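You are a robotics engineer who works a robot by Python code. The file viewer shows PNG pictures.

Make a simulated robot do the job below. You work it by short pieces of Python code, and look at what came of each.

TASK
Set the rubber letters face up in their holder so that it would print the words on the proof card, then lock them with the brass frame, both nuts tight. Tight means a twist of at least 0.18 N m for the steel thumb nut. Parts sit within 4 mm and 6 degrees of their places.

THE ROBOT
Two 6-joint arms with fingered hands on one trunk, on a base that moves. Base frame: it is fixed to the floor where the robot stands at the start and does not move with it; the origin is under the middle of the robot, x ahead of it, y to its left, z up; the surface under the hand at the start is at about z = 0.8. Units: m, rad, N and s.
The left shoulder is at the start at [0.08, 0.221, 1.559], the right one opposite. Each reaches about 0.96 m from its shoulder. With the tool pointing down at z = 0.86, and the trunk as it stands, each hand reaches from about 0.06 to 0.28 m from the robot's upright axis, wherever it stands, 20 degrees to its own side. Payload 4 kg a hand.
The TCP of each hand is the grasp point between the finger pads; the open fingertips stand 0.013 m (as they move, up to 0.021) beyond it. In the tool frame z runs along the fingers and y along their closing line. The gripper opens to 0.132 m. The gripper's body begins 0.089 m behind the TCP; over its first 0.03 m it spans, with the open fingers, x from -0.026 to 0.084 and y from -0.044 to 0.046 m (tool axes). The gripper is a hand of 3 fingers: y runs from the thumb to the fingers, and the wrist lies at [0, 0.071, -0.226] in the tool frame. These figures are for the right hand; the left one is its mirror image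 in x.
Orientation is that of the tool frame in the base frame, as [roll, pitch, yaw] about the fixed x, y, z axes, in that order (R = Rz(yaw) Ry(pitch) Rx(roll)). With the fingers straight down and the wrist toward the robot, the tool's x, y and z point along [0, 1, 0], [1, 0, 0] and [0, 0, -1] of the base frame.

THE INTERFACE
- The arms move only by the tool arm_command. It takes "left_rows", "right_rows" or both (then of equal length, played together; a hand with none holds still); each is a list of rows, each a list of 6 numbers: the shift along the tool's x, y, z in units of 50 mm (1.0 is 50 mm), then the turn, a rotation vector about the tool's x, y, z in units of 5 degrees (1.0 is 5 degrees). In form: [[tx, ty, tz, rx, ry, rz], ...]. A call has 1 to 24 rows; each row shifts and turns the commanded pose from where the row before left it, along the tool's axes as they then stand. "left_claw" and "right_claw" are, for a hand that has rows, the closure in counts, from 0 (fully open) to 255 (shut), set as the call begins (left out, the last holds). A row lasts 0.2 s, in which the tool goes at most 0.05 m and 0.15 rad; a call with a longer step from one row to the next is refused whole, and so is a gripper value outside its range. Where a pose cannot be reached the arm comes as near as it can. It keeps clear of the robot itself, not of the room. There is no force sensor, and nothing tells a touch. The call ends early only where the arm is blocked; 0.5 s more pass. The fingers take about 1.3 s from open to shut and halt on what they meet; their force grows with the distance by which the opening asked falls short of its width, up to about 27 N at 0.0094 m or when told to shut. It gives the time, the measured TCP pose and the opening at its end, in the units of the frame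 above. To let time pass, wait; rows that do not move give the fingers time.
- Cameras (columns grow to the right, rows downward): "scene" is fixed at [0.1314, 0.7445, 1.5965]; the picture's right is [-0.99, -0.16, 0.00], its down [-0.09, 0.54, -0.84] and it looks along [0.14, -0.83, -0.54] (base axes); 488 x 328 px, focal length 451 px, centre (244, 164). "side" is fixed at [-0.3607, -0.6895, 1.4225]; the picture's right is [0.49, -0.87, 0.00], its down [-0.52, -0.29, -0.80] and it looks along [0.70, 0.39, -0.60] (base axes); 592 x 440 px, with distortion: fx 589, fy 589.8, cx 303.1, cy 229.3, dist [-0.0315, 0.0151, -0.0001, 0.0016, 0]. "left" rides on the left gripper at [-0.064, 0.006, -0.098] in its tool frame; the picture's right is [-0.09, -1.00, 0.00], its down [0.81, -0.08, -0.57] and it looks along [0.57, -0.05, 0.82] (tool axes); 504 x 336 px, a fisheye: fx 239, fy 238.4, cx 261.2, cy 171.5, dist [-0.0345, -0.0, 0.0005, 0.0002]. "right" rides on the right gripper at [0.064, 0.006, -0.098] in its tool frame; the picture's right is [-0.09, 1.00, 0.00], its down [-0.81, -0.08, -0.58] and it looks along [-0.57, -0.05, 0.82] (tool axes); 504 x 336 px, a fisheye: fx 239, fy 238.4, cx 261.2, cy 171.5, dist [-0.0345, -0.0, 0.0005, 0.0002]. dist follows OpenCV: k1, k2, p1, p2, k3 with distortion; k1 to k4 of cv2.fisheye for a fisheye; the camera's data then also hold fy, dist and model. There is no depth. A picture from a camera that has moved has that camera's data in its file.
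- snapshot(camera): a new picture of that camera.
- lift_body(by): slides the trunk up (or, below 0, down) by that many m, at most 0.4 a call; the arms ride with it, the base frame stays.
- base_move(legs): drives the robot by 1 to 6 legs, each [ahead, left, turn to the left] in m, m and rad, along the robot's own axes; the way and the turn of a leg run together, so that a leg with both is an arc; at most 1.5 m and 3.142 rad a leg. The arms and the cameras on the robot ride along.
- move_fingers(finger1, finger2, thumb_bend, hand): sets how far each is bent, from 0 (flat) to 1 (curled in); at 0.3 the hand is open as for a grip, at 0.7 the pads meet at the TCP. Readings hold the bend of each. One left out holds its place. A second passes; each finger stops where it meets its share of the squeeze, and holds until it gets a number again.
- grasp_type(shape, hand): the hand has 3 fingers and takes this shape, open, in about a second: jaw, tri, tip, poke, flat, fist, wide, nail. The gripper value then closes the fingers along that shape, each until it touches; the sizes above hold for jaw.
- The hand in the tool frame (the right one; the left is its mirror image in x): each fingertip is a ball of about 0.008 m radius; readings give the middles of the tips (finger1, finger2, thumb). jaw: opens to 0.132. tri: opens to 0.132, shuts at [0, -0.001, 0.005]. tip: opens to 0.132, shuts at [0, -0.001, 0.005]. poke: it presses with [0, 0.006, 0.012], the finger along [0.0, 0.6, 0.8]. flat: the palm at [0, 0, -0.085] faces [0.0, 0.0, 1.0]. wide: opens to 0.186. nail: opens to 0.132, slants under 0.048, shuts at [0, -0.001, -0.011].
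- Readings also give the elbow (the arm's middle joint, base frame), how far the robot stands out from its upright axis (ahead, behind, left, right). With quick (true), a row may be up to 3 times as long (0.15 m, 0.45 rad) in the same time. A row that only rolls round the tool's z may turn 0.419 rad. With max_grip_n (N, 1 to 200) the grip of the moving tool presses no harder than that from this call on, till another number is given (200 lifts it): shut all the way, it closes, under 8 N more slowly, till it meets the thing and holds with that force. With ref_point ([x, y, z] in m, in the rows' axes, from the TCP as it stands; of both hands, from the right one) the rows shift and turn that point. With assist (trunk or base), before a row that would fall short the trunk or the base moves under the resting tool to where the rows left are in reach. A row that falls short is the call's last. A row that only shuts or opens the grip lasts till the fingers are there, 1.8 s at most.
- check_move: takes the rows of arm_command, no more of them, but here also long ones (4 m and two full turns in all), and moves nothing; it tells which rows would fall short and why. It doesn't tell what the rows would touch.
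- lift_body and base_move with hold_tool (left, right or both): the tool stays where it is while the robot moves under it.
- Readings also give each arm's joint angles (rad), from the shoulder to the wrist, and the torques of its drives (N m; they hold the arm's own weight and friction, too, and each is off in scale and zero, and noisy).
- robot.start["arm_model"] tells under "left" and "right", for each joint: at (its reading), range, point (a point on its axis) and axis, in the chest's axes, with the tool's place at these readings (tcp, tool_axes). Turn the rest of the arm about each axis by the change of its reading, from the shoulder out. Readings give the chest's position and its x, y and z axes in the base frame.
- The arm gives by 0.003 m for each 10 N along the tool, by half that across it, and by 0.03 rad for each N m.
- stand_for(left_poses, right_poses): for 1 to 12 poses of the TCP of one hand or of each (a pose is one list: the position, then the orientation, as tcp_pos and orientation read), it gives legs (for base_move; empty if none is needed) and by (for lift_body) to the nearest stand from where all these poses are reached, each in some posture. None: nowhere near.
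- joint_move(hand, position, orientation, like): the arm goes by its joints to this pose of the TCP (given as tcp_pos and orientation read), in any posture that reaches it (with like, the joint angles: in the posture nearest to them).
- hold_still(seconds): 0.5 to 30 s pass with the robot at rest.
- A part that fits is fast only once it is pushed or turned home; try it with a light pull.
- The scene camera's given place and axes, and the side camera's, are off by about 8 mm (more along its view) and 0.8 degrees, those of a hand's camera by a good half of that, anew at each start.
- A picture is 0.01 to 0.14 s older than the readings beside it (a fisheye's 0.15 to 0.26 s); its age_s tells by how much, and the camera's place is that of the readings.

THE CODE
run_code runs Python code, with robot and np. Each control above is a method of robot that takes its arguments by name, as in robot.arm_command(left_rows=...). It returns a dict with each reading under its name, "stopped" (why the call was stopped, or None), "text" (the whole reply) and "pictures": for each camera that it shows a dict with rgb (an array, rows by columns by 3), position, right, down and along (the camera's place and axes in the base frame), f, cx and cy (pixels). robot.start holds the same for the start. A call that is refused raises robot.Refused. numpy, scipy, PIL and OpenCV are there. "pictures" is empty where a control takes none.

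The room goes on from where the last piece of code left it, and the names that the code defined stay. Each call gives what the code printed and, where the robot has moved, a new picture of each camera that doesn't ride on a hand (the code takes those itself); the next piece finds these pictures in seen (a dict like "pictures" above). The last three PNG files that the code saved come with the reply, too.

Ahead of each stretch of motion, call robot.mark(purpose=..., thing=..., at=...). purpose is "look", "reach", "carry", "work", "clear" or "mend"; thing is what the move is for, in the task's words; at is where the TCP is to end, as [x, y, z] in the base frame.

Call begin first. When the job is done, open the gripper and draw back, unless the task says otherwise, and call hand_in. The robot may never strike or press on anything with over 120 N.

Request:
begin()

```text
The code runs in /workdir/runs/start0.
time_s: 0.0
left_tcp_pos: [0.5562, -0.1089, 1.021]
left_orientation: [-3.139, -0.001, 1.572]
left_grip_width: 0.1318
left_shape: jaw
left_bend: [0.3, 0.3, 0.3]
left_fingertips: [[-0.0121, 0.0745, 0.005], [0.0122, 0.0746, 0.0044], [0.0005, -0.075, 0.0038]]
left_joint angles: [-0.543, 0.834, 0.0, 0.59, 0.377, -2.018, 0.602]
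left_joint torques: [0.91, 22.39, 0.01, 6.19, 0.31, -0.4, -0.02]
left_elbow: [0.3381, 0.0643, 1.3363]
right_tcp_pos: [0.2143, -0.6234, 0.9409]
right_orientation: [-3.14, -0.003, 1.571]
right_grip_width: 0.1317
right_shape: jaw
right_bend: [0.3, 0.3, 0.3]
right_fingertips: [[0.0124, 0.0735, 0.0048], [-0.0127, 0.0737, 0.0046], [-0.0005, -0.0754, 0.0039]]
right_joint angles: [1.103, 0.187, 0.0, 1.408, -0.646, -1.883, -1.216]
right_joint torques: [-0.85, 11.49, 0.57, 5.94, -0.28, -0.26, 0.12]
right_elbow: [0.1274, -0.3166, 1.1983]
trunk travel left (down, up): [-0.812, 0.028]
robot x, y, heading: [-0.0004, 0.0034, -0.003]
stands out: [0.694, 0.29, 0.316, 0.675]
chest position: [0.0035, -0.0025, 1.5598]
chest axes: [[1.0, 0.0, -0.0023], [0.0, 1.0, 0.0019], [0.0023, -0.0019, 1.0]]
at 0 s; pictures: scene, side
```

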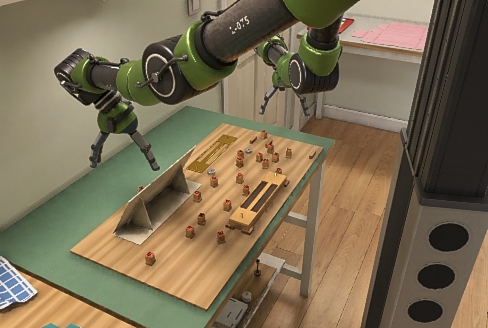

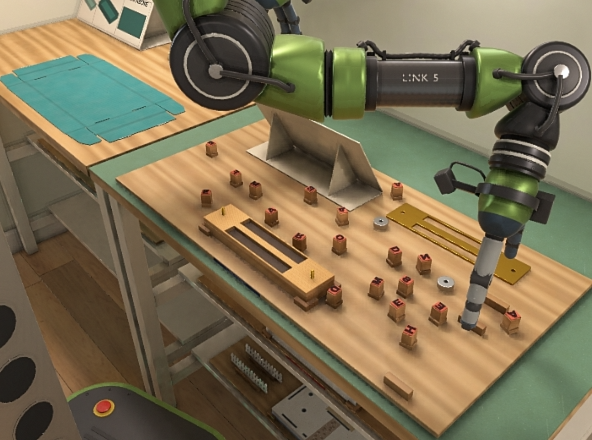

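```python
import numpy as np, cv2, json
from PIL import Image
print(robot.start.keys())
print(robot.start['text'])
pics={}
for c in ['scene','side','left','right']:
    r=robot.snapshot(camera=c)
    p=r['pictures'][c]
    pics[c]=p
    print(c,{k:v for k,v in p.items() if k!='rgb'})
def save(name,rgb,s=2,crop=None):
    if crop is not None:
        x0,y0,x1,y1=crop; rgb=rgb[y0:y1,x0:x1]
    im=cv2.resize(np.ascontiguousarray(rgb),None,fx=s,fy=s,interpolation=cv2.INTER_CUBIC)
    Image.fromarray(im).save(name)
save('side.png',pics['side']['rgb'],3,(100,80,592,440))
save('left.png',pics['left']['rgb'],3)
save('right.png',pics['right']['rgb'],3)
print(robot.start['arm_model'])
```

```text
dict_keys(['stopped', 'text', 'time_s', 'left_tcp_pos', 'left_orientation', 'left_grip_width', 'left_shape', 'left_bend', 'left_fingertips', 'left_joint angles', 'left_joint torques', 'left_elbow', 'right_tcp_pos', 'right_orientation', 'right_grip_width', 'right_shape', 'right_bend', 'right_fingertips', 'right_joint angles', 'right_joint torques', 'right_elbow', 'trunk travel left (down, up)', 'robot x, y, heading', 'stands out', 'chest position', 'chest axes', 'pictures', 'arm_model'])
time_s: 0.0
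left_tcp_pos: [0.5562, -0.1089, 1.021]
left_orientation: [-3.139, -0.001, 1.572]
left_grip_width: 0.1318
left_shape: jaw
left_bend: [0.3, 0.3, 0.3]
left_fingertips: [[-0.0121, 0.0745, 0.005], [0.0122, 0.0746, 0.0044], [0.0005, -0.075, 0.0038]]
left_joint angles: [-0.543, 0.834, 0.0, 0.59, 0.377, -2.018, 0.602]
left_joint torques: [0.91, 22.39, 0.01, 6.19, 0.31, -0.4, -0.02]
left_elbow: [0.3381, 0.0643, 1.3363]
right_tcp_pos: [0.2143, -0.6234, 0.9409]
right_orientation: [-3.14, -0.003, 1.571]
right_grip_width: 0.1317
right_shape: jaw
right_bend: [0.3, 0.3, 0.3]
right_fingertips: [[0.0124, 0.0735, 0.0048], [-0.0127, 0.0737, 0.0046], [-0.0005, -0.0754, 0.0039]]
right_joint angles: [1.103, 0.187, 0.0, 1.408, -0.646, -1.883, -1.216]
right_joint torques: [-0.85, 11.49, 0.57, 5.94, -0.28, -0.26, 0.12]
right_elbow: [0.1274, -0.3166, 1.1983]
trunk travel left (down, up): [-0.812, 0.028]
robot x, y, heading: [-0.0004, 0.0034, -0.003]
stands out: [0.694, 0.29, 0.316, 0.675]
chest position: [0.0035, -0.0025, 1.5598]
chest axes: [[1.0, 0.0, -0.0023], [0.0, 1.0, 0.0019], [0.0023, -0.0019, 1.0]]
scene {'position': array([0.1314, 0.7445, 1.5965]), 'right': array([-0.987 , -0.1609,  0.    ]), 'down': array([-0.0873,  0.5356, -0.8399]), 'along': array([ 0.1351, -0.829 , -0.5427]), 'f': 450.6, 'cx': 244.0, 'cy': 164.0, 'age_s': 0.039}
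side {'position': array([-0.3607, -0.6895,  1.4225]), 'right': array([ 0.4852, -0.8744,  0.    ]), 'down': array([-0.5222, -0.2898, -0.8021]), 'along': array([ 0.7013,  0.3892, -0.5972]), 'f': 589.0, 'cx': 303.1, 'cy': 229.3, 'fy': 589.8, 'dist': array([-0.0315,  0.0151, -0.0001,  0.0016,  0.    ]), 'model': 'radial', 'age_s': 0.04}
left {'position': array([ 0.5636, -0.1741,  1.1187]), 'right': array([-0.9958, -0.0918,  0.0015]), 'down': array([-0.0742,  0.8144,  0.5754]), 'along': array([-0.054 ,  0.5729, -0.8178]), 'f': 239.0, 'cx': 261.2, 'cy': 171.5, 'fy': 238.4, 'dist': array([-0.0345, -0.    ,  0.0005,  0.0002]), 'model': 'fisheye', 'age_s': 0.234}
right {'position': array([ 0.2206, -0.5603,  1.0388]), 'right': array([ 0.9957, -0.0924, -0.002 ]), 'down': array([-0.0745, -0.8157,  0.5736]), 'along': array([-0.0545, -0.5711, -0.819 ]), 'f': 239.0, 'cx': 261.2, 'cy': 171.5, 'fy': 238.4, 'dist': array([-0.0345, -0.    ,  0.0005,  0.0002]), 'model': 'fisheye', 'age_s': 0.248}
{'left': {'at': [-0.54262, 0.83462, 0.0, 0.5901, 0.37717, -2.01743, 0.60231], 'range': [[-1.8675, 1.8675], [-1.15192, 2.16421], [0.0, 0.0], [0.03491, 2.56563], [-2.86234, 2.86234], [-2.00713, 2.00713], [-3.00197, 3.00197]], 'point': [[0.0761, 0.2239, 0.1035], [0.0764, 0.2237, -0.0001], [0.1479, 0.1805, -0.0754], [0.3367, 0.0666, -0.2228], [0.4248, 0.0135, -0.276], [0.6219, -0.1054, -0.3092], [0.5771, -0.1056, -0.363]], 'axis': [[-0.0023, 0.0019, 1.0], [-0.5165, -0.8563, 0.0004], [0.0, 0.0, 0.0], [-0.5165, -0.8563, 0.0004], [-0.8475, 0.5112, 0.1426], [-0.4351, -0.8231, 0.3649], [0.6401, 0.0022, 0.7683]], 'slides': [False, False, False, False, False, False, False], 'tcp': [0.552, -0.1061, -0.535], 'tool_axes': [[-0.0002, 1.0, -0.0027], [1.0, 0.0002, 0.0035], [0.0035, -0.0027, -1.0]]}, 'right': {'at':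 [1.10287, 0.18727, 0.0, 1.409, -0.6463, -1.88373, -1.21667], 'range': [[-1.8675, 1.8675], [-1.15192, 2.16421], [0.0, 0.0], [0.03491, 2.56563], [-2.86234, 2.86234], [-2.00713, 2.00713], [-3.00197, 3.00197]], 'point': [[0.0761, -0.2177, 0.1043], [0.0764, -0.2179, 0.0007], [0.0861, -0.2368, -0.1098], [0.1255, -0.3142, -0.3604], [0.1754, -0.4127, -0.3952], [0.2802, -0.6202, -0.3887], [0.2354, -0.6204, -0.4425]], 'axis': [[0.0023, -0.0019, -1.0], [-0.8925, -0.4511, -0.0012], [0.0, 0.0, 0.0], [-0.8925, -0.4511, -0.0012], [0.4508, -0.8922, 0.0281], [-0.7208, -0.3453, 0.601], [-0.6397, -0.0023, -0.7686]], 'slides': [False, False, False, False, False, False, False], 'tcp': [0.2104, -0.6209, -0.6146], 'tool_axes': [[-0.0003, 1.0, -0.0028], [1.0, 0.0003, 0.004], [0.004, -0.0028, -1.0]]}}
at 0 s; pictures: side.png, left.png, right.png
```

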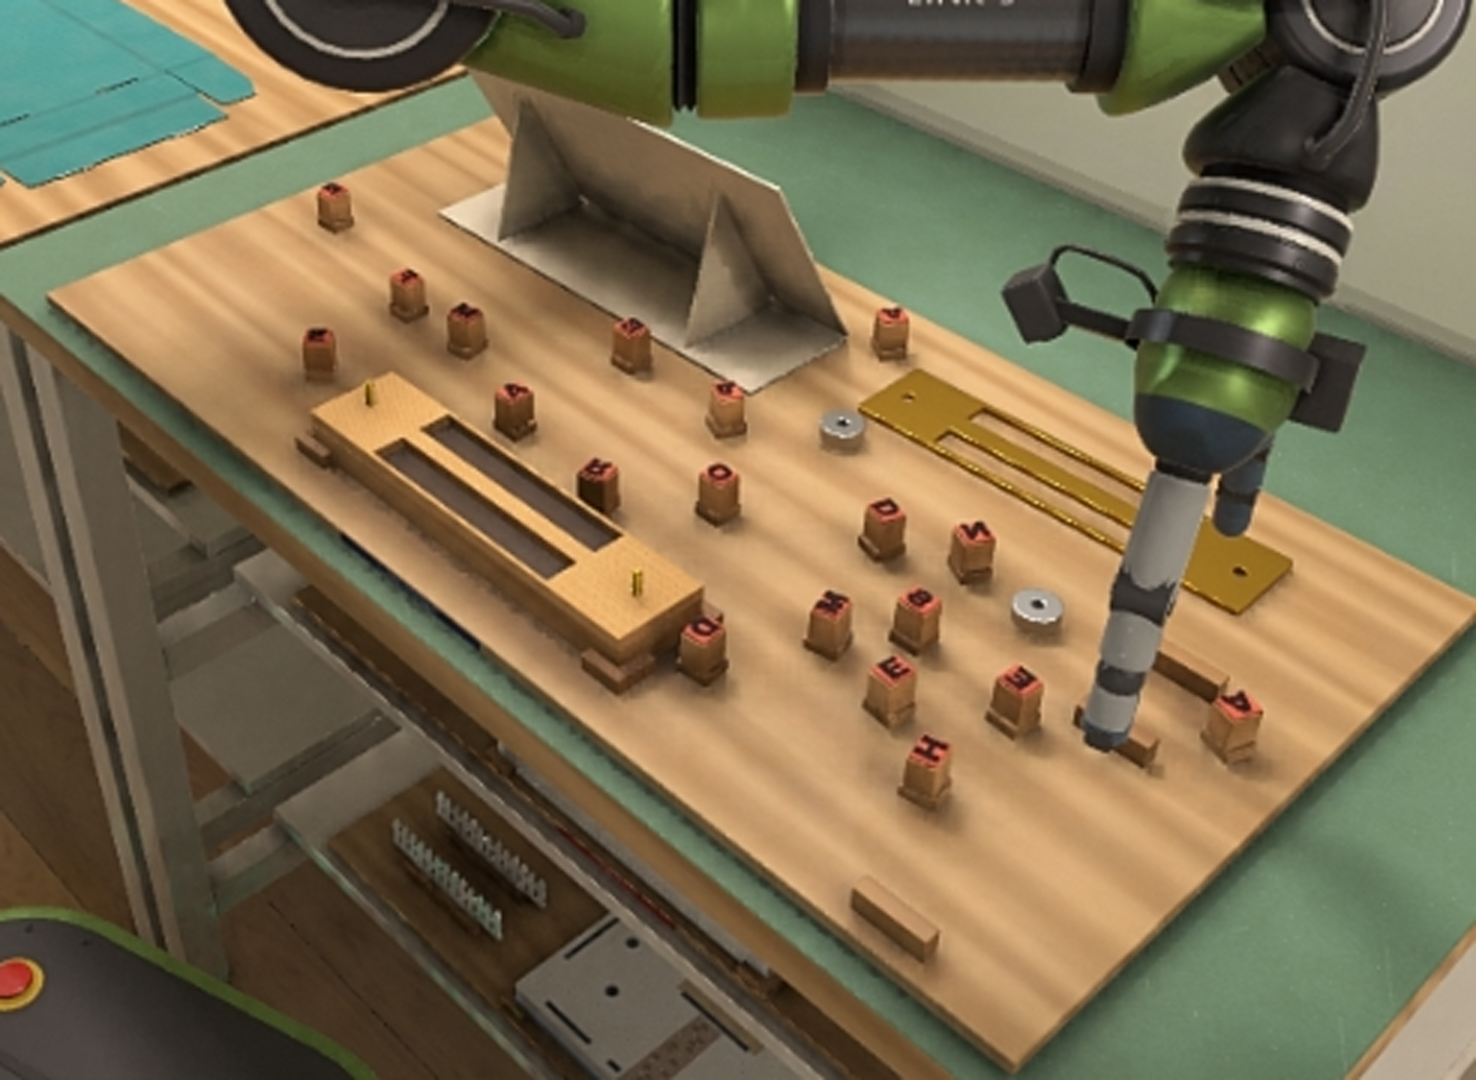

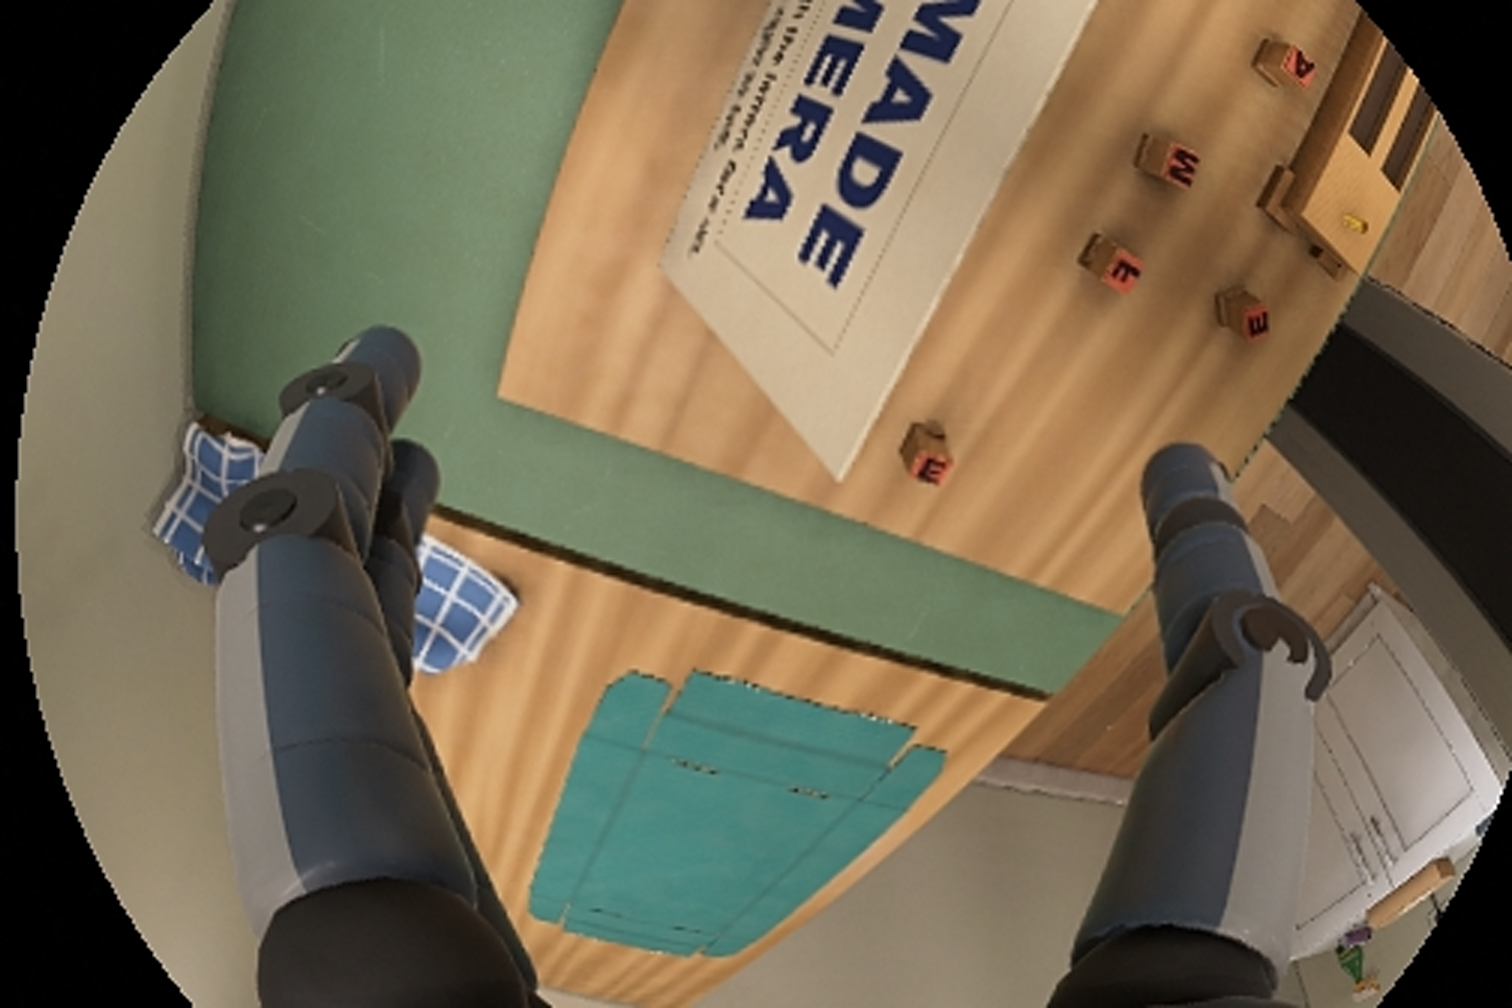

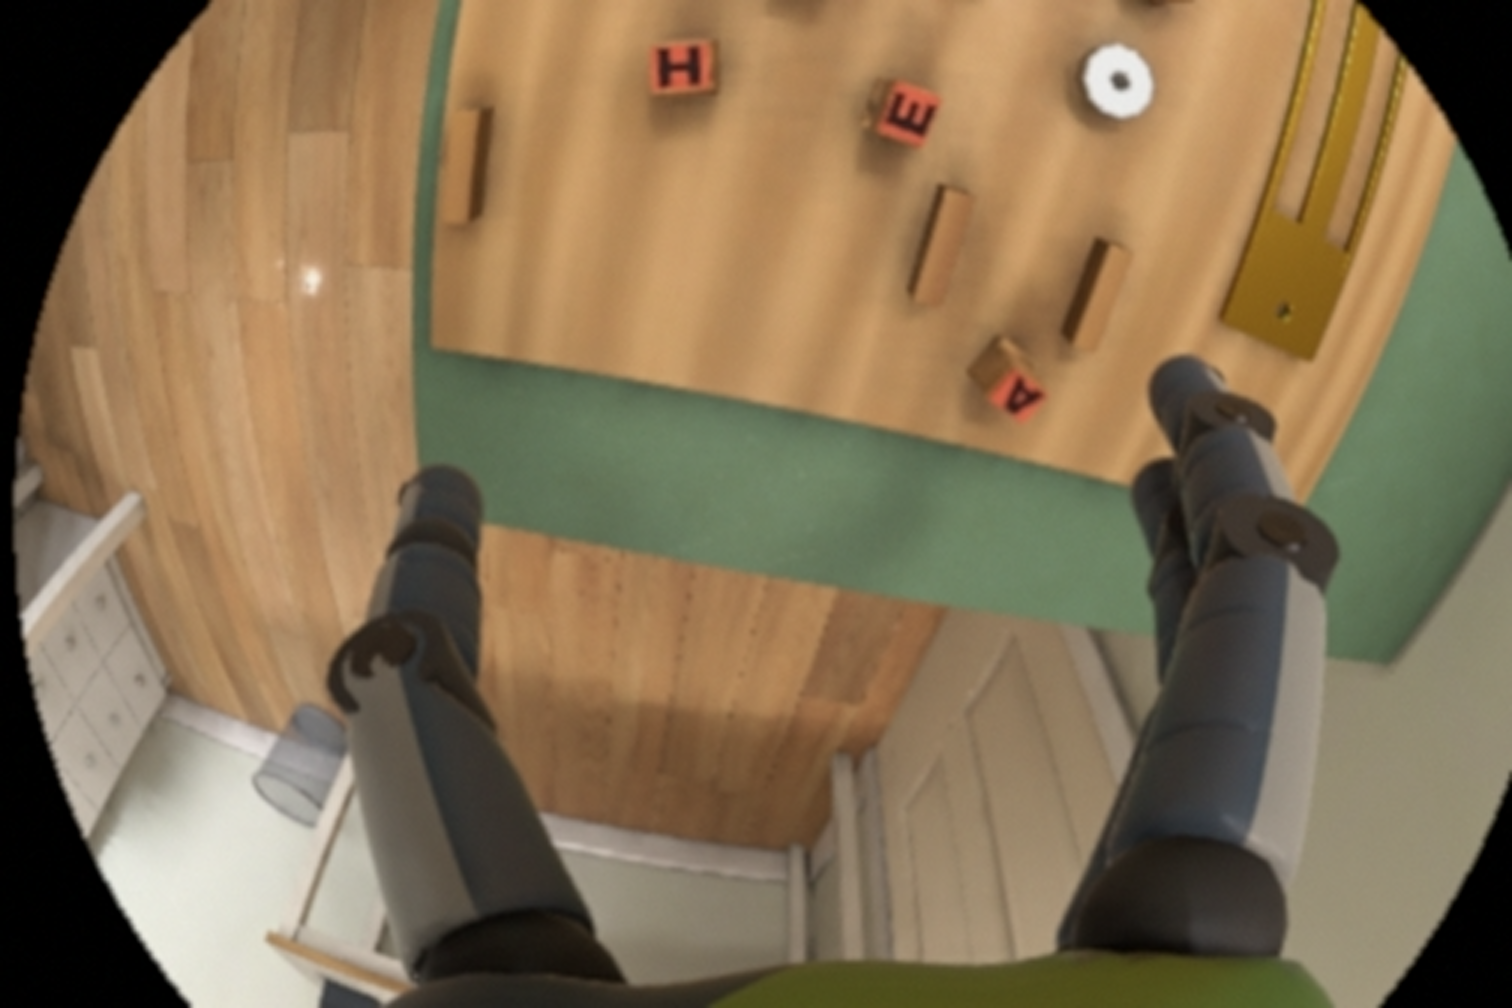

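```python
from scipy.spatial.transform import Rotation as Rot
def camR(p): return np.array([p['right'],p['down'],p['along']])
def project(p,P):
    P=np.atleast_2d(np.array(P,float)); X=(P-p['position'])@camR(p).T
    fx=p['f']; fy=p.get('fy',fx); m=p.get('model')
    if m=='fisheye':
        r=np.hypot(X[:,0],X[:,1]); th=np.arctan2(r,X[:,2]); k=p['dist']
        td=th*(1+k[0]*th**2+k[1]*th**4+k[2]*th**6+k[3]*th**8)
        s=td/np.maximum(r,1e-12); x=X[:,0]*s; y=X[:,1]*s
    else:
        x=X[:,0]/X[:,2]; y=X[:,1]/X[:,2]
        if m=='radial':
            k1,k2,p1,p2,k3=p['dist']; r2=x*x+y*y; c=1+k1*r2+k2*r2**2+k3*r2**3
            x,y=x*c+2*p1*x*y+p2*(r2+2*x*x), y*c+p1*(r2+2*y*y)+2*p2*x*y
    return np.c_[fx*x+p['cx'],fy*y+p['cy']]
def ray(p,uv):
    uv=np.atleast_2d(np.array(uv,float)); fx=p['f']; fy=p.get('fy',fx); m=p.get('model')
    x=(uv[:,0]-p['cx'])/fx; y=(uv[:,1]-p['cy'])/fy
    if m=='fisheye':
        td=np.hypot(x,y); th=td.copy(); k=p['dist']
        for _ in range(20): th=td/(1+k[0]*th**2+k[1]*th**4+k[2]*th**6+k[3]*th**8)
        s=np.sin(th)/np.maximum(td,1e-12); d=np.c_[x*s,y*s,np.cos(th)]
    else:
        if m=='radial':
            K=np.array([[fx,0,p['cx']],[0,fy,p['cy']],[0,0,1]])
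            u=cv2.undistortPoints(uv.reshape(-1,1,2),K,np.array(p['dist'])).reshape(-1,2); x,y=u[:,0],u[:,1]
        d=np.c_[x,y,np.ones_like(x)]; d/=np.linalg.norm(d,axis=1)[:,None]
    return d@camR(p)
def onz(p,uv,z):
    d=ray(p,uv); t=(z-p['position'][2])/d[:,2]; return p['position']+d*t[:,None]
def tri(obs):
    A=np.zeros((3,3)); b=np.zeros(3)
    for p,uv in obs:
        d=ray(p,uv)[0]; M=np.eye(3)-np.outer(d,d); A+=M; b+=M@p['position']
    X=np.linalg.solve(A,b); return X,[np.round(project(p,X)[0]-uv,1) for p,uv in obs]
def planeview(p,o,ex,ey,w,h,res):
    # picture of the plane through o (top-left), ex to the right, ey down
    U,V=np.meshgrid(np.arange(int(w/res))*res,np.arange(int(h/res))*res)
    P=np.array(o)+U[...,None]*np.array(ex)+V[...,None]*np.array(ey)
    uv=project(p,P.reshape(-1,3)).reshape(U.shape+(2,)).astype(np.float32)
    return cv2.remap(np.ascontiguousarray(p['rgb']),uv[...,0],uv[...,1],cv2.INTER_CUBIC)
def topview(p,z,x0,x1,y0,y1,res=0.0005,grid=0.05):
    # up = +x, right = -y
    im=planeview(p,[x1,y1,z],[0,-1,0],[-1,0,0],y1-y0,x1-x0,res).copy()
    if grid:
        for x in np.arange(np.ceil(x0/grid)*grid,x1,grid):
            v=int(round((x1-x)/res)); cv2.line(im,(0,v),(12,v),(0,255,255),1); cv2.putText(im,'%.2f'%x,(14,v+4),0,0.4,(0,255,255),1)
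        for y in np.arange(np.ceil(y0/grid)*grid,y1,grid):
            u=int(round((y1-y)/res)); cv2.line(im,(u,0),(u,12),(0,255,255),1); cv2.putText(im,'%.2f'%y,(u-18,24),0,0.4,(0,255,255),1)
    return im
def sv(n,im): Image.fromarray(im).save(n)
S=lambda u,v:(100+(u+0.5)/3-0.5,80+(v+0.5)/3-0.5)
H3=lambda u,v:((u+0.5)/3-0.5,(v+0.5)/3-0.5)
print('H top',tri([(pics['side'],S(930,750)),(pics['right'],H3(680,67))]))
print('E top',tri([(pics['side'],S(1020,680)),(pics['right'],H3(910,115))]))
print('A top',tri([(pics['side'],S(1238,703)),(pics['right'],H3(1020,397))]))
print('board corner',tri([(pics['side'],S(1016,1062)),(pics['right'],H3(432,348))]))
print('nut',tri([(pics['side'],S(1038,603)),(pics['right'],H3(1120,80))]))
print('frame hole',tri([(pics['side'],S(1240,571)),(pics['right'],H3(1285,312))]))
print('E left',tri([(pics['side'],S(333,190)),(pics['left'],H3(932,468))]))
print('stud left',tri([(pics['side'],S(369,384)),(pics['left'],H3(1365,228))]))
sv('top_side.png',topview(pics['side'],0.83,0.1,0.62,-0.72,0.1,0.0006))
save('scene.png',pics['scene']['rgb'],5,(60,110,340,320))
```

```text
H top (array([ 0.19292328, -0.54904392,  0.84273575]), [array([2.2, 0.6]), array([-1.2, -3.2])])
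E top (array([ 0.25132474, -0.5692236 ,  0.84687884]), [array([1.1, 0. ]), array([-0.8, -1.6])])
A top (array([ 0.28546935, -0.65915473,  0.84457047]), [array([-1.1,  0.4]), array([0.9, 1.5])])
board corner (array([ 0.08151   , -0.63044866,  0.80978454]), [array([1.6, 0.1]), array([-0.8, -1.4])])
nut (array([ 0.31555945, -0.55699493,  0.83953024]), [array([ 0.4, -0.1]), array([-0.4, -0.5])])
frame hole (array([ 0.40214789, -0.63602971,  0.82591731]), [array([-1.5,  1. ]), array([1.4, 2. ])])
E left (array([ 0.48003998, -0.01127303,  0.84639333]), [array([1.6, 1. ]), array([0.6, 2.8])])
stud left (array([ 0.28953467, -0.17690687,  0.85800971]), [array([1.8, 0.7]), array([0.6, 2.2])])
at 0 s; pictures: top_side.png, scene.png
```

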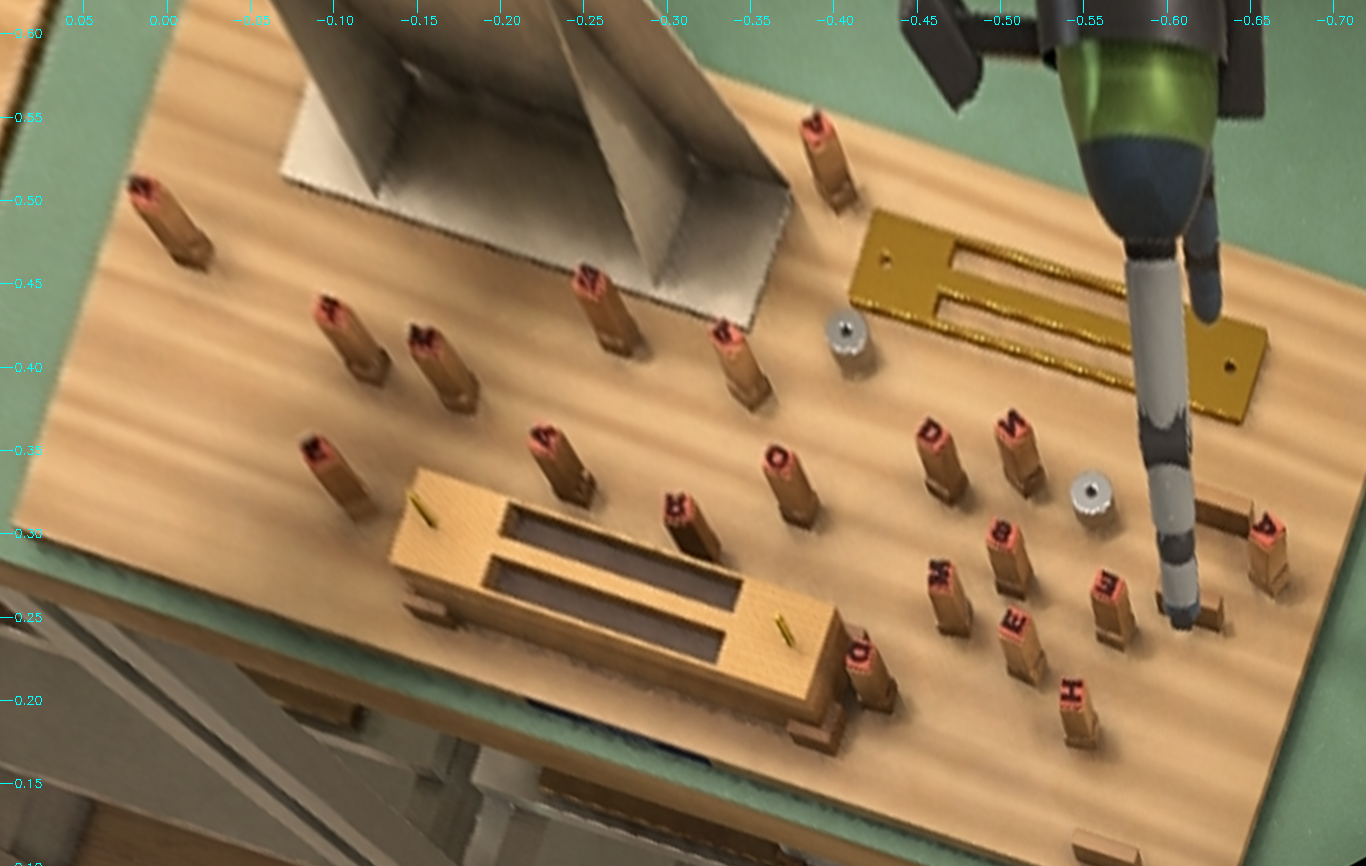

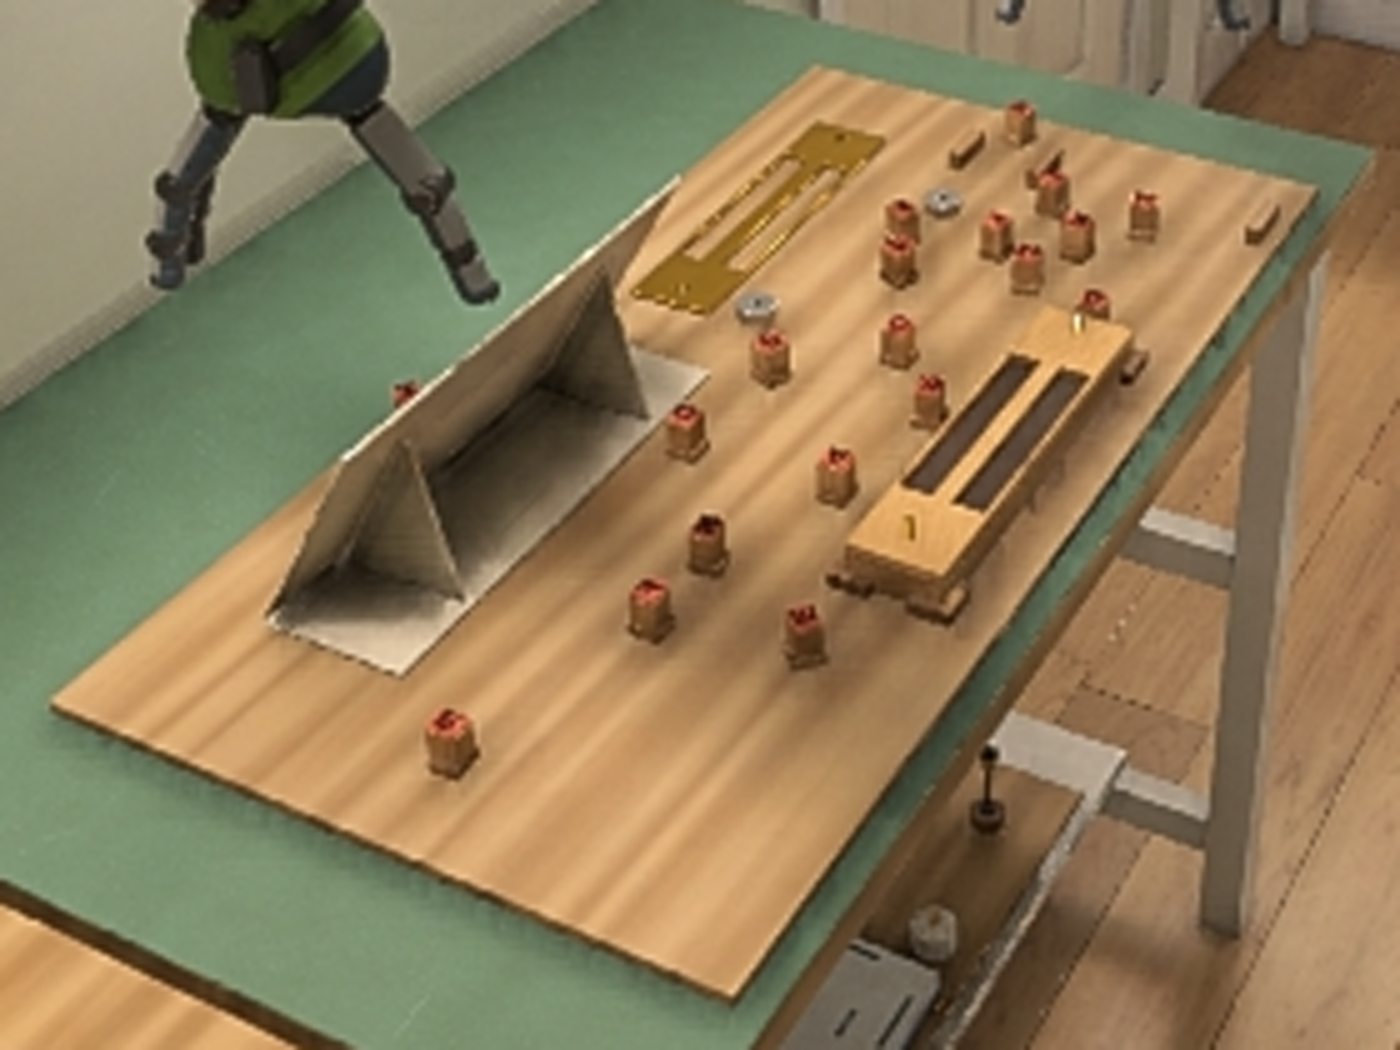

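```python
SC=lambda u,v:(60+(u+0.5)/5-0.5,110+(v+0.5)/5-0.5)
a,_=tri([(pics['scene'],SC(343,458)),(pics['left'],H3(840,482))]);print('card top left-end',a,_)
b,_=tri([(pics['scene'],SC(268,622)),(pics['left'],H3(662,262))]);print('card bottom left-end',b,_)
c,_=tri([(pics['scene'],SC(680,178)),(pics['side'],S(778,187))]);print('card top right-end',c,_)
print(tri([(pics['scene'],SC(52,708)),(pics['left'],H3(499,397))]))
print(tri([(pics['scene'],SC(735,995)),(pics['side'],S(50,293))]))
print(tri([(pics['scene'],SC(1316,187)),(pics['side'],S(1016,1062))]))
ex=(a-c)/np.linalg.norm(a-c); ey=b-a; ey-=ex*(ey@ex); h=np.linalg.norm(ey); ey/=h
print(ex,ey,h,np.linalg.norm(a-c))
sv('card.png',planeview(pics['left'],c-0.01*ey,ex,ey,np.linalg.norm(a-c)+0.02,h+0.02,0.00025))
```

```text
card top left-end [ 0.5393662  -0.05848884  0.93625245] [array([ 1.6, -0.1]), array([-3.9,  1.3])]
card bottom left-end [ 0.61353701 -0.08540641  0.79756658] [array([0.8, 0. ]), array([-1.4,  0.5])]
card top right-end [ 0.4533254  -0.34106465  0.94251781] [array([-1.3, -2.1]), array([-2.4,  3.6])]
(array([ 0.69926405, -0.00968597,  0.79456919]), [array([-0., -0.]), array([0., 0.])])
(array([0.32066298, 0.11612944, 0.80977581]), [array([-2.3, -2.2]), array([-2.6,  2.3])])
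(array([ 0.0815377 , -0.62659824,  0.80123008]), [array([-0.9, -0.9]), array([-2.5,  3. ])])
[ 0.29121841  0.95642153 -0.0212061 ] [ 0.46705377 -0.16148773 -0.86935752] 0.15955621276564935 0.2954511131480097
at 0 s; pictures: card.png
```

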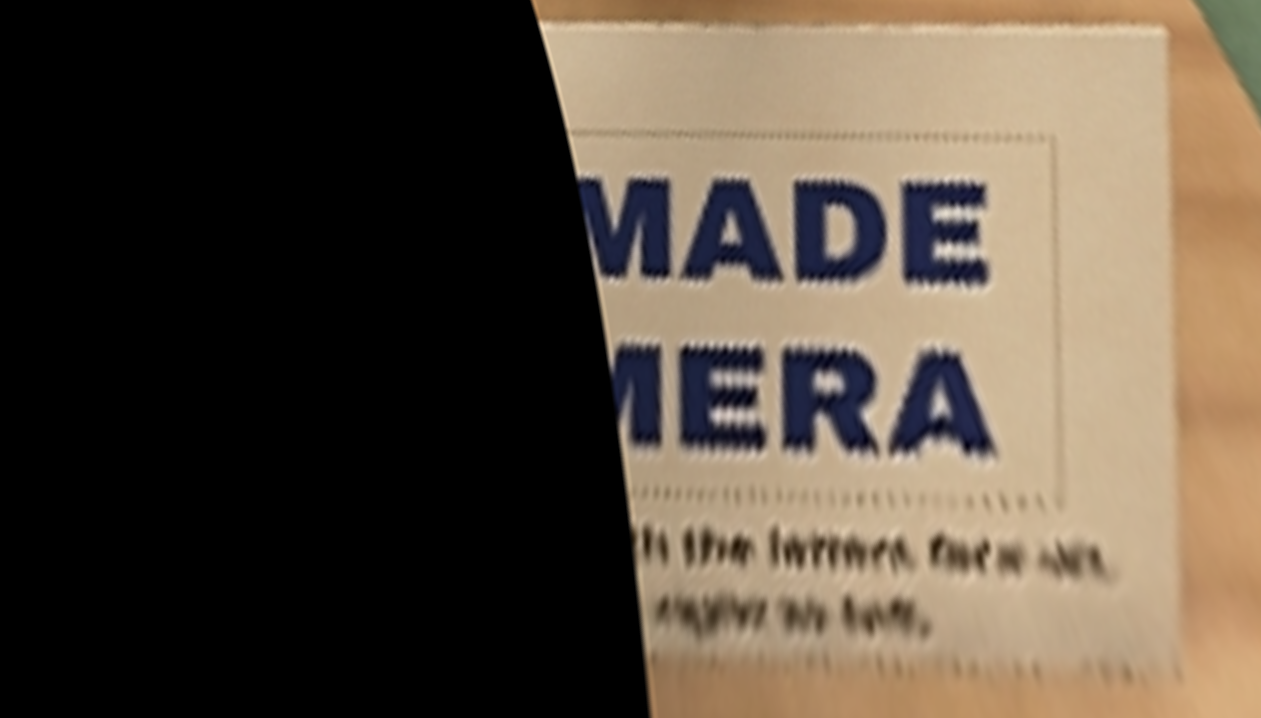

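```python
from scipy.optimize import least_squares
AM=robot.start['arm_model']
def fk(hand,q,chest=None,full=False):
    m=AM[hand]; R=np.eye(3); t=np.zeros(3); pts=[]
    for i in range(7):
        ax=np.array(m['axis'][i]); p=np.array(m['point'][i])
        pts.append(R@p+t)
        if i==2: continue
        Ri=Rot.from_rotvec(ax/np.linalg.norm(ax)*(q[i]-m['at'][i])).as_matrix()
        t=R@(p-Ri@p)+t; R=R@Ri
    P=R@np.array(m['tcp'])+t; T=R@np.array(m['tool_axes']).T
    if chest is not None:
        cp,cR=chest; P=cR@P+cp; T=cR@T; pts=[cR@p+cp for p in pts]
    return (P,T,pts) if full else (P,T)
def chest_of(r): return (np.array(r['chest position']),np.array(r['chest axes']).T)
ch0=chest_of(robot.start)
for h in ['left','right']:
    P,T=fk(h,robot.start[h+'_joint angles'],ch0); print(P,robot.start[h+'_tcp_pos'],np.round(T,3))
IDX=[0,1,3,4,5,6]
def ik(hand,P,T,q0,chest):
    rg=np.array(AM[hand]['range'])[IDX]
    def f(x):
        q=np.zeros(7); q[IDX]=x; p,t=fk(hand,q,chest)
        return np.r_[p-P,0.2*Rot.from_matrix(T.T@t).as_rotvec()]
    x0=np.clip(np.array(q0)[IDX],rg[:,0]+1e-4,rg[:,1]-1e-4)
    s=least_squares(f,x0,bounds=(rg[:,0],rg[:,1]),xtol=1e-6,ftol=1e-8,max_nfev=60)
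    q=np.zeros(7); q[IDX]=s.x
    return q,np.linalg.norm(s.fun),np.min(np.minimum(s.x-rg[:,0],rg[:,1]-s.x))
def Rdown(psi):
    # tool y (thumb -> fingers) points at azimuth psi; z down
    y=np.array([np.cos(psi),np.sin(psi),0]); z=np.array([0,0,-1.]); return np.c_[np.cross(y,z),y,z]
def scan(hand,P,dz,step=15):
    ch=(np.array([0.0035,-0.0025,1.5598+dz]),np.eye(3)); out={}
    qs,e,m=ik(hand,np.array(P),Rdown(0),robot.start[hand+'_joint angles'],ch)
    for sg in (1,-1):
        q=qs
        for a in range(0,271,step):
            q,e,m=ik(hand,np.array(P),Rdown(np.radians(sg*a)),q,ch); out[sg*a]=(e,m,q)
    return out
for dz in (0,-0.1,-0.2,-0.3):
    for P in ([0.25,-0.27,0.85],[0.2,-0.55,0.84],[0.45,-0.3,0.84]):
        o=scan('right',P,dz); print(dz,P,[a for a in sorted(o) if o[a][0]<1e-3])
```

```text
[ 0.55374643 -0.10749896  1.02297152] [0.5562, -0.1089, 1.021] [[ 0.001  1.     0.   ]
 [ 1.    -0.001 -0.   ]
 [-0.     0.    -1.   ]]
[ 0.21236169 -0.62205346  0.94307565] [0.2143, -0.6234, 0.9409] [[-0.     1.     0.002]
 [ 1.     0.    -0.001]
 [-0.001  0.002 -1.   ]]
0 [0.25, -0.27, 0.85] [-180, -165, -150, -135, -120, -105, -90, -75, -60, -45, 15, 30, 45, 60, 75, 90, 105, 120, 135, 150]
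0 [0.2, -0.55, 0.84] [-240, -225, -210, -195, -180, -165, -150, -135, -120, -105, -90, -75, -60, -45, -30, -15, 0, 15, 30, 45, 60, 75, 90, 105, 180, 195, 210, 225, 240, 255]
0 [0.45, -0.3, 0.84] [-270, -180, -165, -150, -135, -120, -105, -90, -75, -60, -45, -30, -15, 0, 15, 30, 45, 60, 75, 90, 105, 120, 135, 150, 240, 255, 270]
-0.1 [0.25, -0.27, 0.85] [-180, -165, -150, -135, -120, -105, -90, 60, 75, 90, 105, 120, 135, 150]
-0.1 [0.2, -0.55, 0.84] [-240, -225, -210, -195, -180, -165, -150, -135, 0, 15, 30, 45, 60, 75, 90, 105, 210, 225]
-0.1 [0.45, -0.3, 0.84] [-180, -165, -150, -135, -120, -105, -90, -75, 60, 75, 90, 105, 120, 135, 150, 255, 270]
-0.2 [0.25, -0.27, 0.85] [-180, -165, -150, -135, -120, 90, 105, 120, 135, 150]
-0.2 [0.2, -0.55, 0.84] [-240, -225, -210, -195, -180, -165, 30, 45, 60, 75, 90]
-0.2 [0.45, -0.3, 0.84] [-180, -165, -150, -135, -120, -105, 75, 90, 105, 120, 135, 150]
-0.3 [0.25, -0.27, 0.85] []
-0.3 [0.2, -0.55, 0.84] [-240, -225, -210, -195, -180, 45, 60, 75, 90]
-0.3 [0.45, -0.3, 0.84] [-180, -165, -150, -135, -120, 105, 120, 135, 150]
at 0 s; pictures: none, as the robot has not moved
```

```python
ch=(np.array([0.0035,-0.0025,1.5598]),np.eye(3))
sh=np.array([0.0796,-0.2204])
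def rngs(l,step):
    out=[];s=None
    for a in l:
        if s is None: s=p=a
        elif a-p>step: out.append((s,p)); s=p=a
        else: p=a
    if s is not None: out.append((s,p))
    return out
for z in (0.81,0.84,0.88):
  for d in (0.1,0.15,0.2,0.25,0.3,0.35,0.4,0.45,0.5,0.55):
    P=np.array([sh[0]+d,sh[1],z]); ok=[]; j6=None
    for a in range(-180,181,10):
        q0=np.array([0,0.3,0,1.2,0,-1.5,-np.radians(a)*0.9]); best=None
        for sg in (1,-1):
            q0[6]=sg*np.radians(a)*0.9
            q,e,m=ik('right',P,Rdown(np.radians(a)),q0,ch)
            if e<1e-3 and q[5]<0: ok.append(a); break
        if a==0: j6=(round(q[5],2),round(q[3],2))
    print(z,d,rngs(ok,10),j6)
```

```text
0.81 0.1 [(-180, 180)] (np.float64(-1.86), np.float64(1.61))
0.81 0.15 [(-170, 170)] (np.float64(-1.9), np.float64(1.53))
0.81 0.2 [(-170, 170)] (np.float64(-1.93), np.float64(1.44))
0.81 0.25 [(-170, 170)] (np.float64(-1.93), np.float64(1.31))
0.81 0.3 [(-170, 170)] (np.float64(-1.92), np.float64(1.16))
0.81 0.35 [(-170, 170)] (np.float64(-1.87), np.float64(0.95))
0.81 0.4 [(-170, 170)] (np.float64(-1.76), np.float64(0.64))
0.81 0.45 [(-170, -60), (60, 170)] (np.float64(-1.54), np.float64(0.21))
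0.81 0.5 [(-170, -100), (100, 170)] (np.float64(-1.48), np.float64(0.21))
0.81 0.55 [(-170, -150), (150, 170)] (np.float64(-1.42), np.float64(0.21))
0.84 0.1 [(-180, 180)] (np.float64(-1.94), np.float64(1.73))
0.84 0.15 [(-170, 170)] (np.float64(-1.99), np.float64(1.65))
0.84 0.2 [(-170, -10), (20, 170)] (np.float64(-2.01), np.float64(1.56))
0.84 0.25 [(-170, -20), (20, 170)] (np.float64(-2.01), np.float64(1.44))
0.84 0.3 [(-170, -20), (20, 170)] (np.float64(-2.01), np.float64(1.3))
0.84 0.35 [(-170, 170)] (np.float64(-1.98), np.float64(1.11))
0.84 0.4 [(-170, 170)] (np.float64(-1.91), np.float64(0.87))
0.84 0.45 [(-170, 170)] (np.float64(-1.71), np.float64(0.39))
0.84 0.5 [(-170, -80), (80, 170)] (np.float64(-1.57), np.float64(0.21))
0.84 0.55 [(-170, -120), (120, 170)] (np.float64(-1.51), np.float64(0.21))
0.88 0.1 [(-180, -30), (30, 180)] (np.float64(-2.01), np.float64(1.88))
0.88 0.15 [(-170, -40), (40, 170)] (np.float64(-2.01), np.float64(1.82))
0.88 0.2 [(-170, -50), (50, 170)] (np.float64(-2.01), np.float64(1.74))
0.88 0.25 [(-170, -50), (50, 170)] (np.float64(-2.01), np.float64(1.63))
0.88 0.3 [(-170, -50), (50, 170)] (np.float64(-2.01), np.float64(1.49))
0.88 0.35 [(-170, -40), (40, 170)] (np.float64(-2.01), np.float64(1.3))
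0.88 0.4 [(-170, -30), (30, 170)] (np.float64(-2.01), np.float64(1.05))
0.88 0.45 [(-170, 170)] (np.float64(-1.96), np.float64(0.79))
0.88 0.5 [(-170, -40), (40, 170)] (np.float64(-1.68), np.float64(0.21))
0.88 0.55 [(-170, -90), (90, 170)] (np.float64(-1.61), np.float64(0.21))
at 0 s; pictures: none, as the robot has not moved
```

```python
CAMT={'left':dict(pos=np.array([-0.064,0.006,-0.098])),'right':dict(pos=np.array([0.064,0.006,-0.098]))}
def toolR(o): return Rot.from_euler('xyz',o).as_matrix()
for h in CAMT:
    T=toolR(robot.start[h+'_orientation']); p=pics[h]
    CAMT[h]['R']=camR(p)@T; CAMT[h]['p2']=T.T@(p['position']-robot.start[h+'_tcp_pos'])
    print(h,np.round(CAMT[h]['R'],4),CAMT[h]['p2'])
def fakecam(h,P,T):
    p=dict(pics[h]); R=CAMT[h]['R']@T.T; p['right'],p['down'],p['along']=R; p['position']=P+T@CAMT[h]['p2']; return p
print('table far edge',onz(pics['left'],[H3(190,400),H3(215,20)],0.8), onz(pics['right'],[H3(1390,665)],0.8))
cn=np.cross(ey,ex); cn*=np.sign(cn[2]); print(cn)
cardpts=np.array([c+ex*u+ey*v for u in (0.015,0.15,0.28) for v in (0.03,0.15)])
from scipy.optimize import minimize
def viewcost(x,h):
    q=np.zeros(7); q[IDX]=x; P,T=fk(h,q,ch0); p=fakecam(h,P,T)
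    uv=project(p,cardpts); uv2=project(p,cardpts+0.001*ey); uv3=project(p,cardpts+0.001*ex)
    res=np.minimum(np.linalg.norm(uv2-uv,axis=1),np.linalg.norm(uv3-uv,axis=1))[1::2]
    cst=np.mean(1/res**2)**0.5
    cst+=0.05*np.sum(np.maximum(0,15-uv[:,1])+np.maximum(0,uv[:,1]-150-60*(np.abs(uv[:,0]-262)<100))+np.maximum(0,np.hypot(uv[:,0]-261,uv[:,1]-171)-235))
    tips=[P+T@np.array(v) for v in ([0,0.08,0.01],[0,-0.08,0.01],[0,0,0])]
    for t in tips: cst+=50*max(0,0.97-t[2])
    cst+=0.15*np.sum((x-np.array(robot.start[h+'_joint angles'])[IDX])**2)
    return cst
rg=np.array(AM['left']['range'])[IDX]; rg[3-1,0]=0.3; rg[4]=[-1.97,1.97]
best=[]
for k in range(8):
    x0=np.array(robot.start['left_joint angles'])[IDX]+np.random.randn(6)*0.3*(k>0)
    s=minimize(viewcost,np.clip(x0,rg[:,0],rg[:,1]),args=('left',),bounds=rg,method='SLSQP',options=dict(maxiter=300))
    q=np.zeros(7); q[IDX]=s.x; P,T=fk('left',q,ch0)
    best.append((s.fun,q,P,T)); print(round(s.fun,2),np.round(q,2),np.round(P,3),np.round(T[:,2],2),np.round(fakecam('left',P,T)['position'],3))
```

```text
left [[-0.0906 -0.9959  0.001 ]
 [ 0.8151 -0.0747 -0.5744]
 [ 0.5721 -0.0512  0.8185]] [-0.06511113  0.00706802 -0.09778381]
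right [[-9.260e-02  9.957e-01  1.000e-04]
 [-8.140e-01 -7.560e-02 -5.759e-01]
 [-5.735e-01 -5.330e-02  8.174e-01]] [ 0.06339213  0.00615723 -0.09772019]
table far edge [[ 0.9378393  -0.00767605  0.8       ]
 [ 0.87208007 -0.24338876  0.8       ]] [[ 0.63471542 -0.90094893  0.8       ]]
[ 0.83489677 -0.24326852  0.49372848]
3.74 [-0.55  0.92  0.    0.68  0.43 -1.81  0.4 ] [ 0.644 -0.199  1.109] [ 0.28 -0.34 -0.9 ] [ 0.614 -0.227  1.22 ]
2.2 [-0.39  0.89  0.    0.33  0.74 -1.68  0.47] [ 0.597 -0.124  0.998] [ 0.04 -0.39 -0.92] [ 0.62  -0.141  1.112]
1.95 [-0.57  0.86  0.    0.43  0.63 -1.5   1.44] [ 0.544 -0.144  0.985] [-0.08  0.14 -0.99] [ 0.608 -0.19   1.072]
3.49 [-1.16  0.77  0.    0.61  0.24 -1.95  1.03] [ 0.314 -0.261  0.994] [ 0.25  0.28 -0.93] [ 0.281 -0.35   1.064]
2.68 [-0.14  0.77  0.    0.46  0.8  -1.78  0.23] [ 0.631 -0.009  0.986] [ 0.11 -0.54 -0.83] [ 0.648 -0.003  1.102]
2.02 [-0.4   0.88  0.    0.37  0.74 -1.57  1.07] [ 0.597 -0.095  0.987] [-0.04 -0.09 -1.  ] [ 0.653 -0.126  1.086]
1.89 [-0.51  0.87  0.    0.38  0.69 -1.46  1.06] [ 0.588 -0.147  0.98 ] [ 0.07 -0.07 -1.  ] [ 0.63  -0.183  1.084]
1.93 [-0.52  0.89  0.    0.35  0.69 -1.37  1.47] [ 0.573 -0.135  0.982] [-0.09  0.08 -0.99] [ 0.642 -0.166  1.072]
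at 0 s; pictures: none, as the robot has not moved
```

```python
def fk_batch(hand,Q,chest):
    m=AM[hand]; n=len(Q); R=np.tile(np.eye(3),(n,1,1)); t=np.zeros((n,3))
    for i in IDX:
        ax=np.array(m['axis'][i]); p=np.array(m['point'][i])
        Ri=Rot.from_rotvec(np.outer(Q[:,i]-m['at'][i],ax/np.linalg.norm(ax))).as_matrix()
        t=np.einsum('nij,nj->ni',R,p-Ri@p)+t; R=R@Ri
    P=R@np.array(m['tcp'])+t; T=R@np.array(m['tool_axes']).T
    return P@chest[1].T+chest[0], chest[1]@T
def search(h,dz,n=1500000):
    rg=np.array(AM[h]['range']).copy(); rg[3]=[0.3,1.6]; rg[1]=[0.3,1.4]; rg[0]=[-1.0,0.1] if h=='left' else [-0.6,0.6]; rg[5]=[-1.95,0]; rg[4]=[-1.6,1.6]
    Q=rg[:,0]+np.random.rand(n,7)*(rg[:,1]-rg[:,0]); chx=(ch0[0]+[0,0,dz],ch0[1])
    P,T=fk_batch(h,Q,chx)
    C=P+T@CAMT[h]['p2']; Rc=CAMT[h]['R']@T.transpose(0,2,1)
    ok=np.ones(n,bool); worst=np.zeros(n)
    for i,X in enumerate(cardpts):
        v=np.einsum('nij,nj->ni',Rc,X-C); r=np.hypot(v[:,0],v[:,1]); th=np.arctan2(r,v[:,2]); td=th*(1-0.0345*th**2)
        u=239*td*v[:,0]/r; w=239*td*v[:,1]/r
        ok&=(w>-160)&(np.hypot(u,w)<235)&((w<-55)|((np.abs(u)<115)&(w<130)))
        if i%2:
            D=C-X; d=np.linalg.norm(D,axis=1); cs=np.sqrt(np.maximum(1e-4,1-(D@ey/d)**2)); cs2=np.sqrt(np.maximum(1e-4,1-(D@ex/d)**2))
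            ok&=(D@cn>0.05); worst=np.maximum(worst,d/0.239/np.minimum(cs,cs2))
    for v in ([0,0.085,0.01],[0,-0.085,0.01]):
        t=P+T@np.array(v); ok&=(t[:,2]>0.965)|(((t-a)@cn>0.035)&(t[:,2]>0.87)); ok&=t[:,0]<0.76
    i=np.where(ok)[0]; i=i[np.argsort(worst[i])[:5]]
    for k in i: print(h,dz,round(worst[k],2),np.round(Q[k],2),np.round(P[k],3),'z',np.round(T[k][:,2],2),'y',np.round(T[k][:,1],2),np.round(C[k],3))
search('left',0); search('left',-0.12); search('right',0)
```

```text
left 0 1.76 [-0.64  0.74  0.    0.65  0.71 -0.89  2.14] [ 0.572 -0.239  0.991] z [-0.05 -0.12 -0.99] y [-0.22  0.97 -0.1 ] [ 0.638 -0.207  1.082]
left 0 1.79 [-0.65  0.7   0.    0.69  0.64 -0.64  2.3 ] [ 0.61  -0.246  0.993] z [ 0.09 -0.19 -0.98] y [-0.43  0.88 -0.21] [ 0.656 -0.193  1.087]
left 0 1.79 [-0.68  0.86  0.    0.44  0.23 -0.66  2.75] [ 0.607 -0.221  0.984] z [-0.01  0.04 -1.  ] y [-0.6   0.8   0.04] [ 0.656 -0.179  1.083]
left 0 1.85 [-0.55  0.72  0.    0.7   0.86 -1.06  2.  ] [ 0.581 -0.21   1.008] z [-0.12 -0.19 -0.97] y [-0.14  0.97 -0.18] [ 0.656 -0.177  1.093]
left 0 1.87 [-0.56  0.91  0.    0.34  0.68 -1.47  1.45] [ 0.545 -0.151  0.993] z [-0.13  0.11 -0.99] y [0.56 0.83 0.01] [ 0.615 -0.192  1.079]
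left -0.12 1.68 [-0.61  0.89  0.    0.72  0.81 -1.36  2.18] [ 0.56  -0.251  1.004] z [-0.26 -0.1  -0.96] y [ 0.02  0.99 -0.11] [ 0.648 -0.237  1.08 ]
left -0.12 1.73 [-0.63  0.95  0.    0.6   0.73 -1.72  1.57] [ 0.547 -0.21   0.987] z [-0.12  0.06 -0.99] y [ 0.66  0.75 -0.04] [ 0.612 -0.254  1.075]
left -0.12 1.75 [-0.75  1.04  0.    0.47  0.27 -1.1   2.42] [ 0.595 -0.266  0.994] z [ 0.02  0.21 -0.98] y [-0.18  0.96  0.21] [ 0.656 -0.268  1.095]
left -0.12 1.8 [-0.61  0.91  0.    0.75  0.66 -1.11  2.39] [ 0.62  -0.261  1.017] z [-0.11 -0.16 -0.98] y [-0.29  0.95 -0.13] [ 0.69  -0.22   1.102]
left -0.12 1.81 [-0.73  0.99  0.    0.62  0.19 -1.12  2.69] [ 0.605 -0.251  1.005] z [-0.05  0.18 -0.98] y [-0.43  0.89  0.18] [ 0.666 -0.235  1.104]
right 0 1.44 [ 0.14  0.64  0.    0.77  0.81 -1.47  2.09] [ 0.619 -0.191  0.987] z [-0.36  0.25 -0.9 ] y [-0.57 -0.82  0.01] [ 0.698 -0.253  1.047]
right 0 1.53 [ 0.12  0.62  0.    0.88  0.66 -1.67  2.04] [ 0.593 -0.217  1.001] z [-0.43  0.05 -0.9 ] y [-0.38 -0.91  0.14] [ 0.684 -0.253  1.064]
right 0 1.56 [ 0.1   0.56  0.    0.98  0.69 -1.57  2.12] [ 0.602 -0.193  0.997] z [-0.36  0.1  -0.93] y [-0.48 -0.87  0.09] [ 0.685 -0.239  1.065]
right 0 1.59 [ 0.16  0.84  0.    0.5   0.5  -1.91  1.35] [ 0.6   -0.279  1.01 ] z [-0.37 -0.13 -0.92] y [ 0.24 -0.97  0.04] [ 0.694 -0.26   1.076]
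right 0 1.63 [ 0.17  0.92  0.    0.32  0.66 -1.46  2.02] [ 0.632 -0.243  1.01 ] z [-0.48  0.11 -0.87] y [-0.51 -0.84  0.18] [ 0.721 -0.293  1.066]
at 0 s; pictures: none, as the robot has not moved
```

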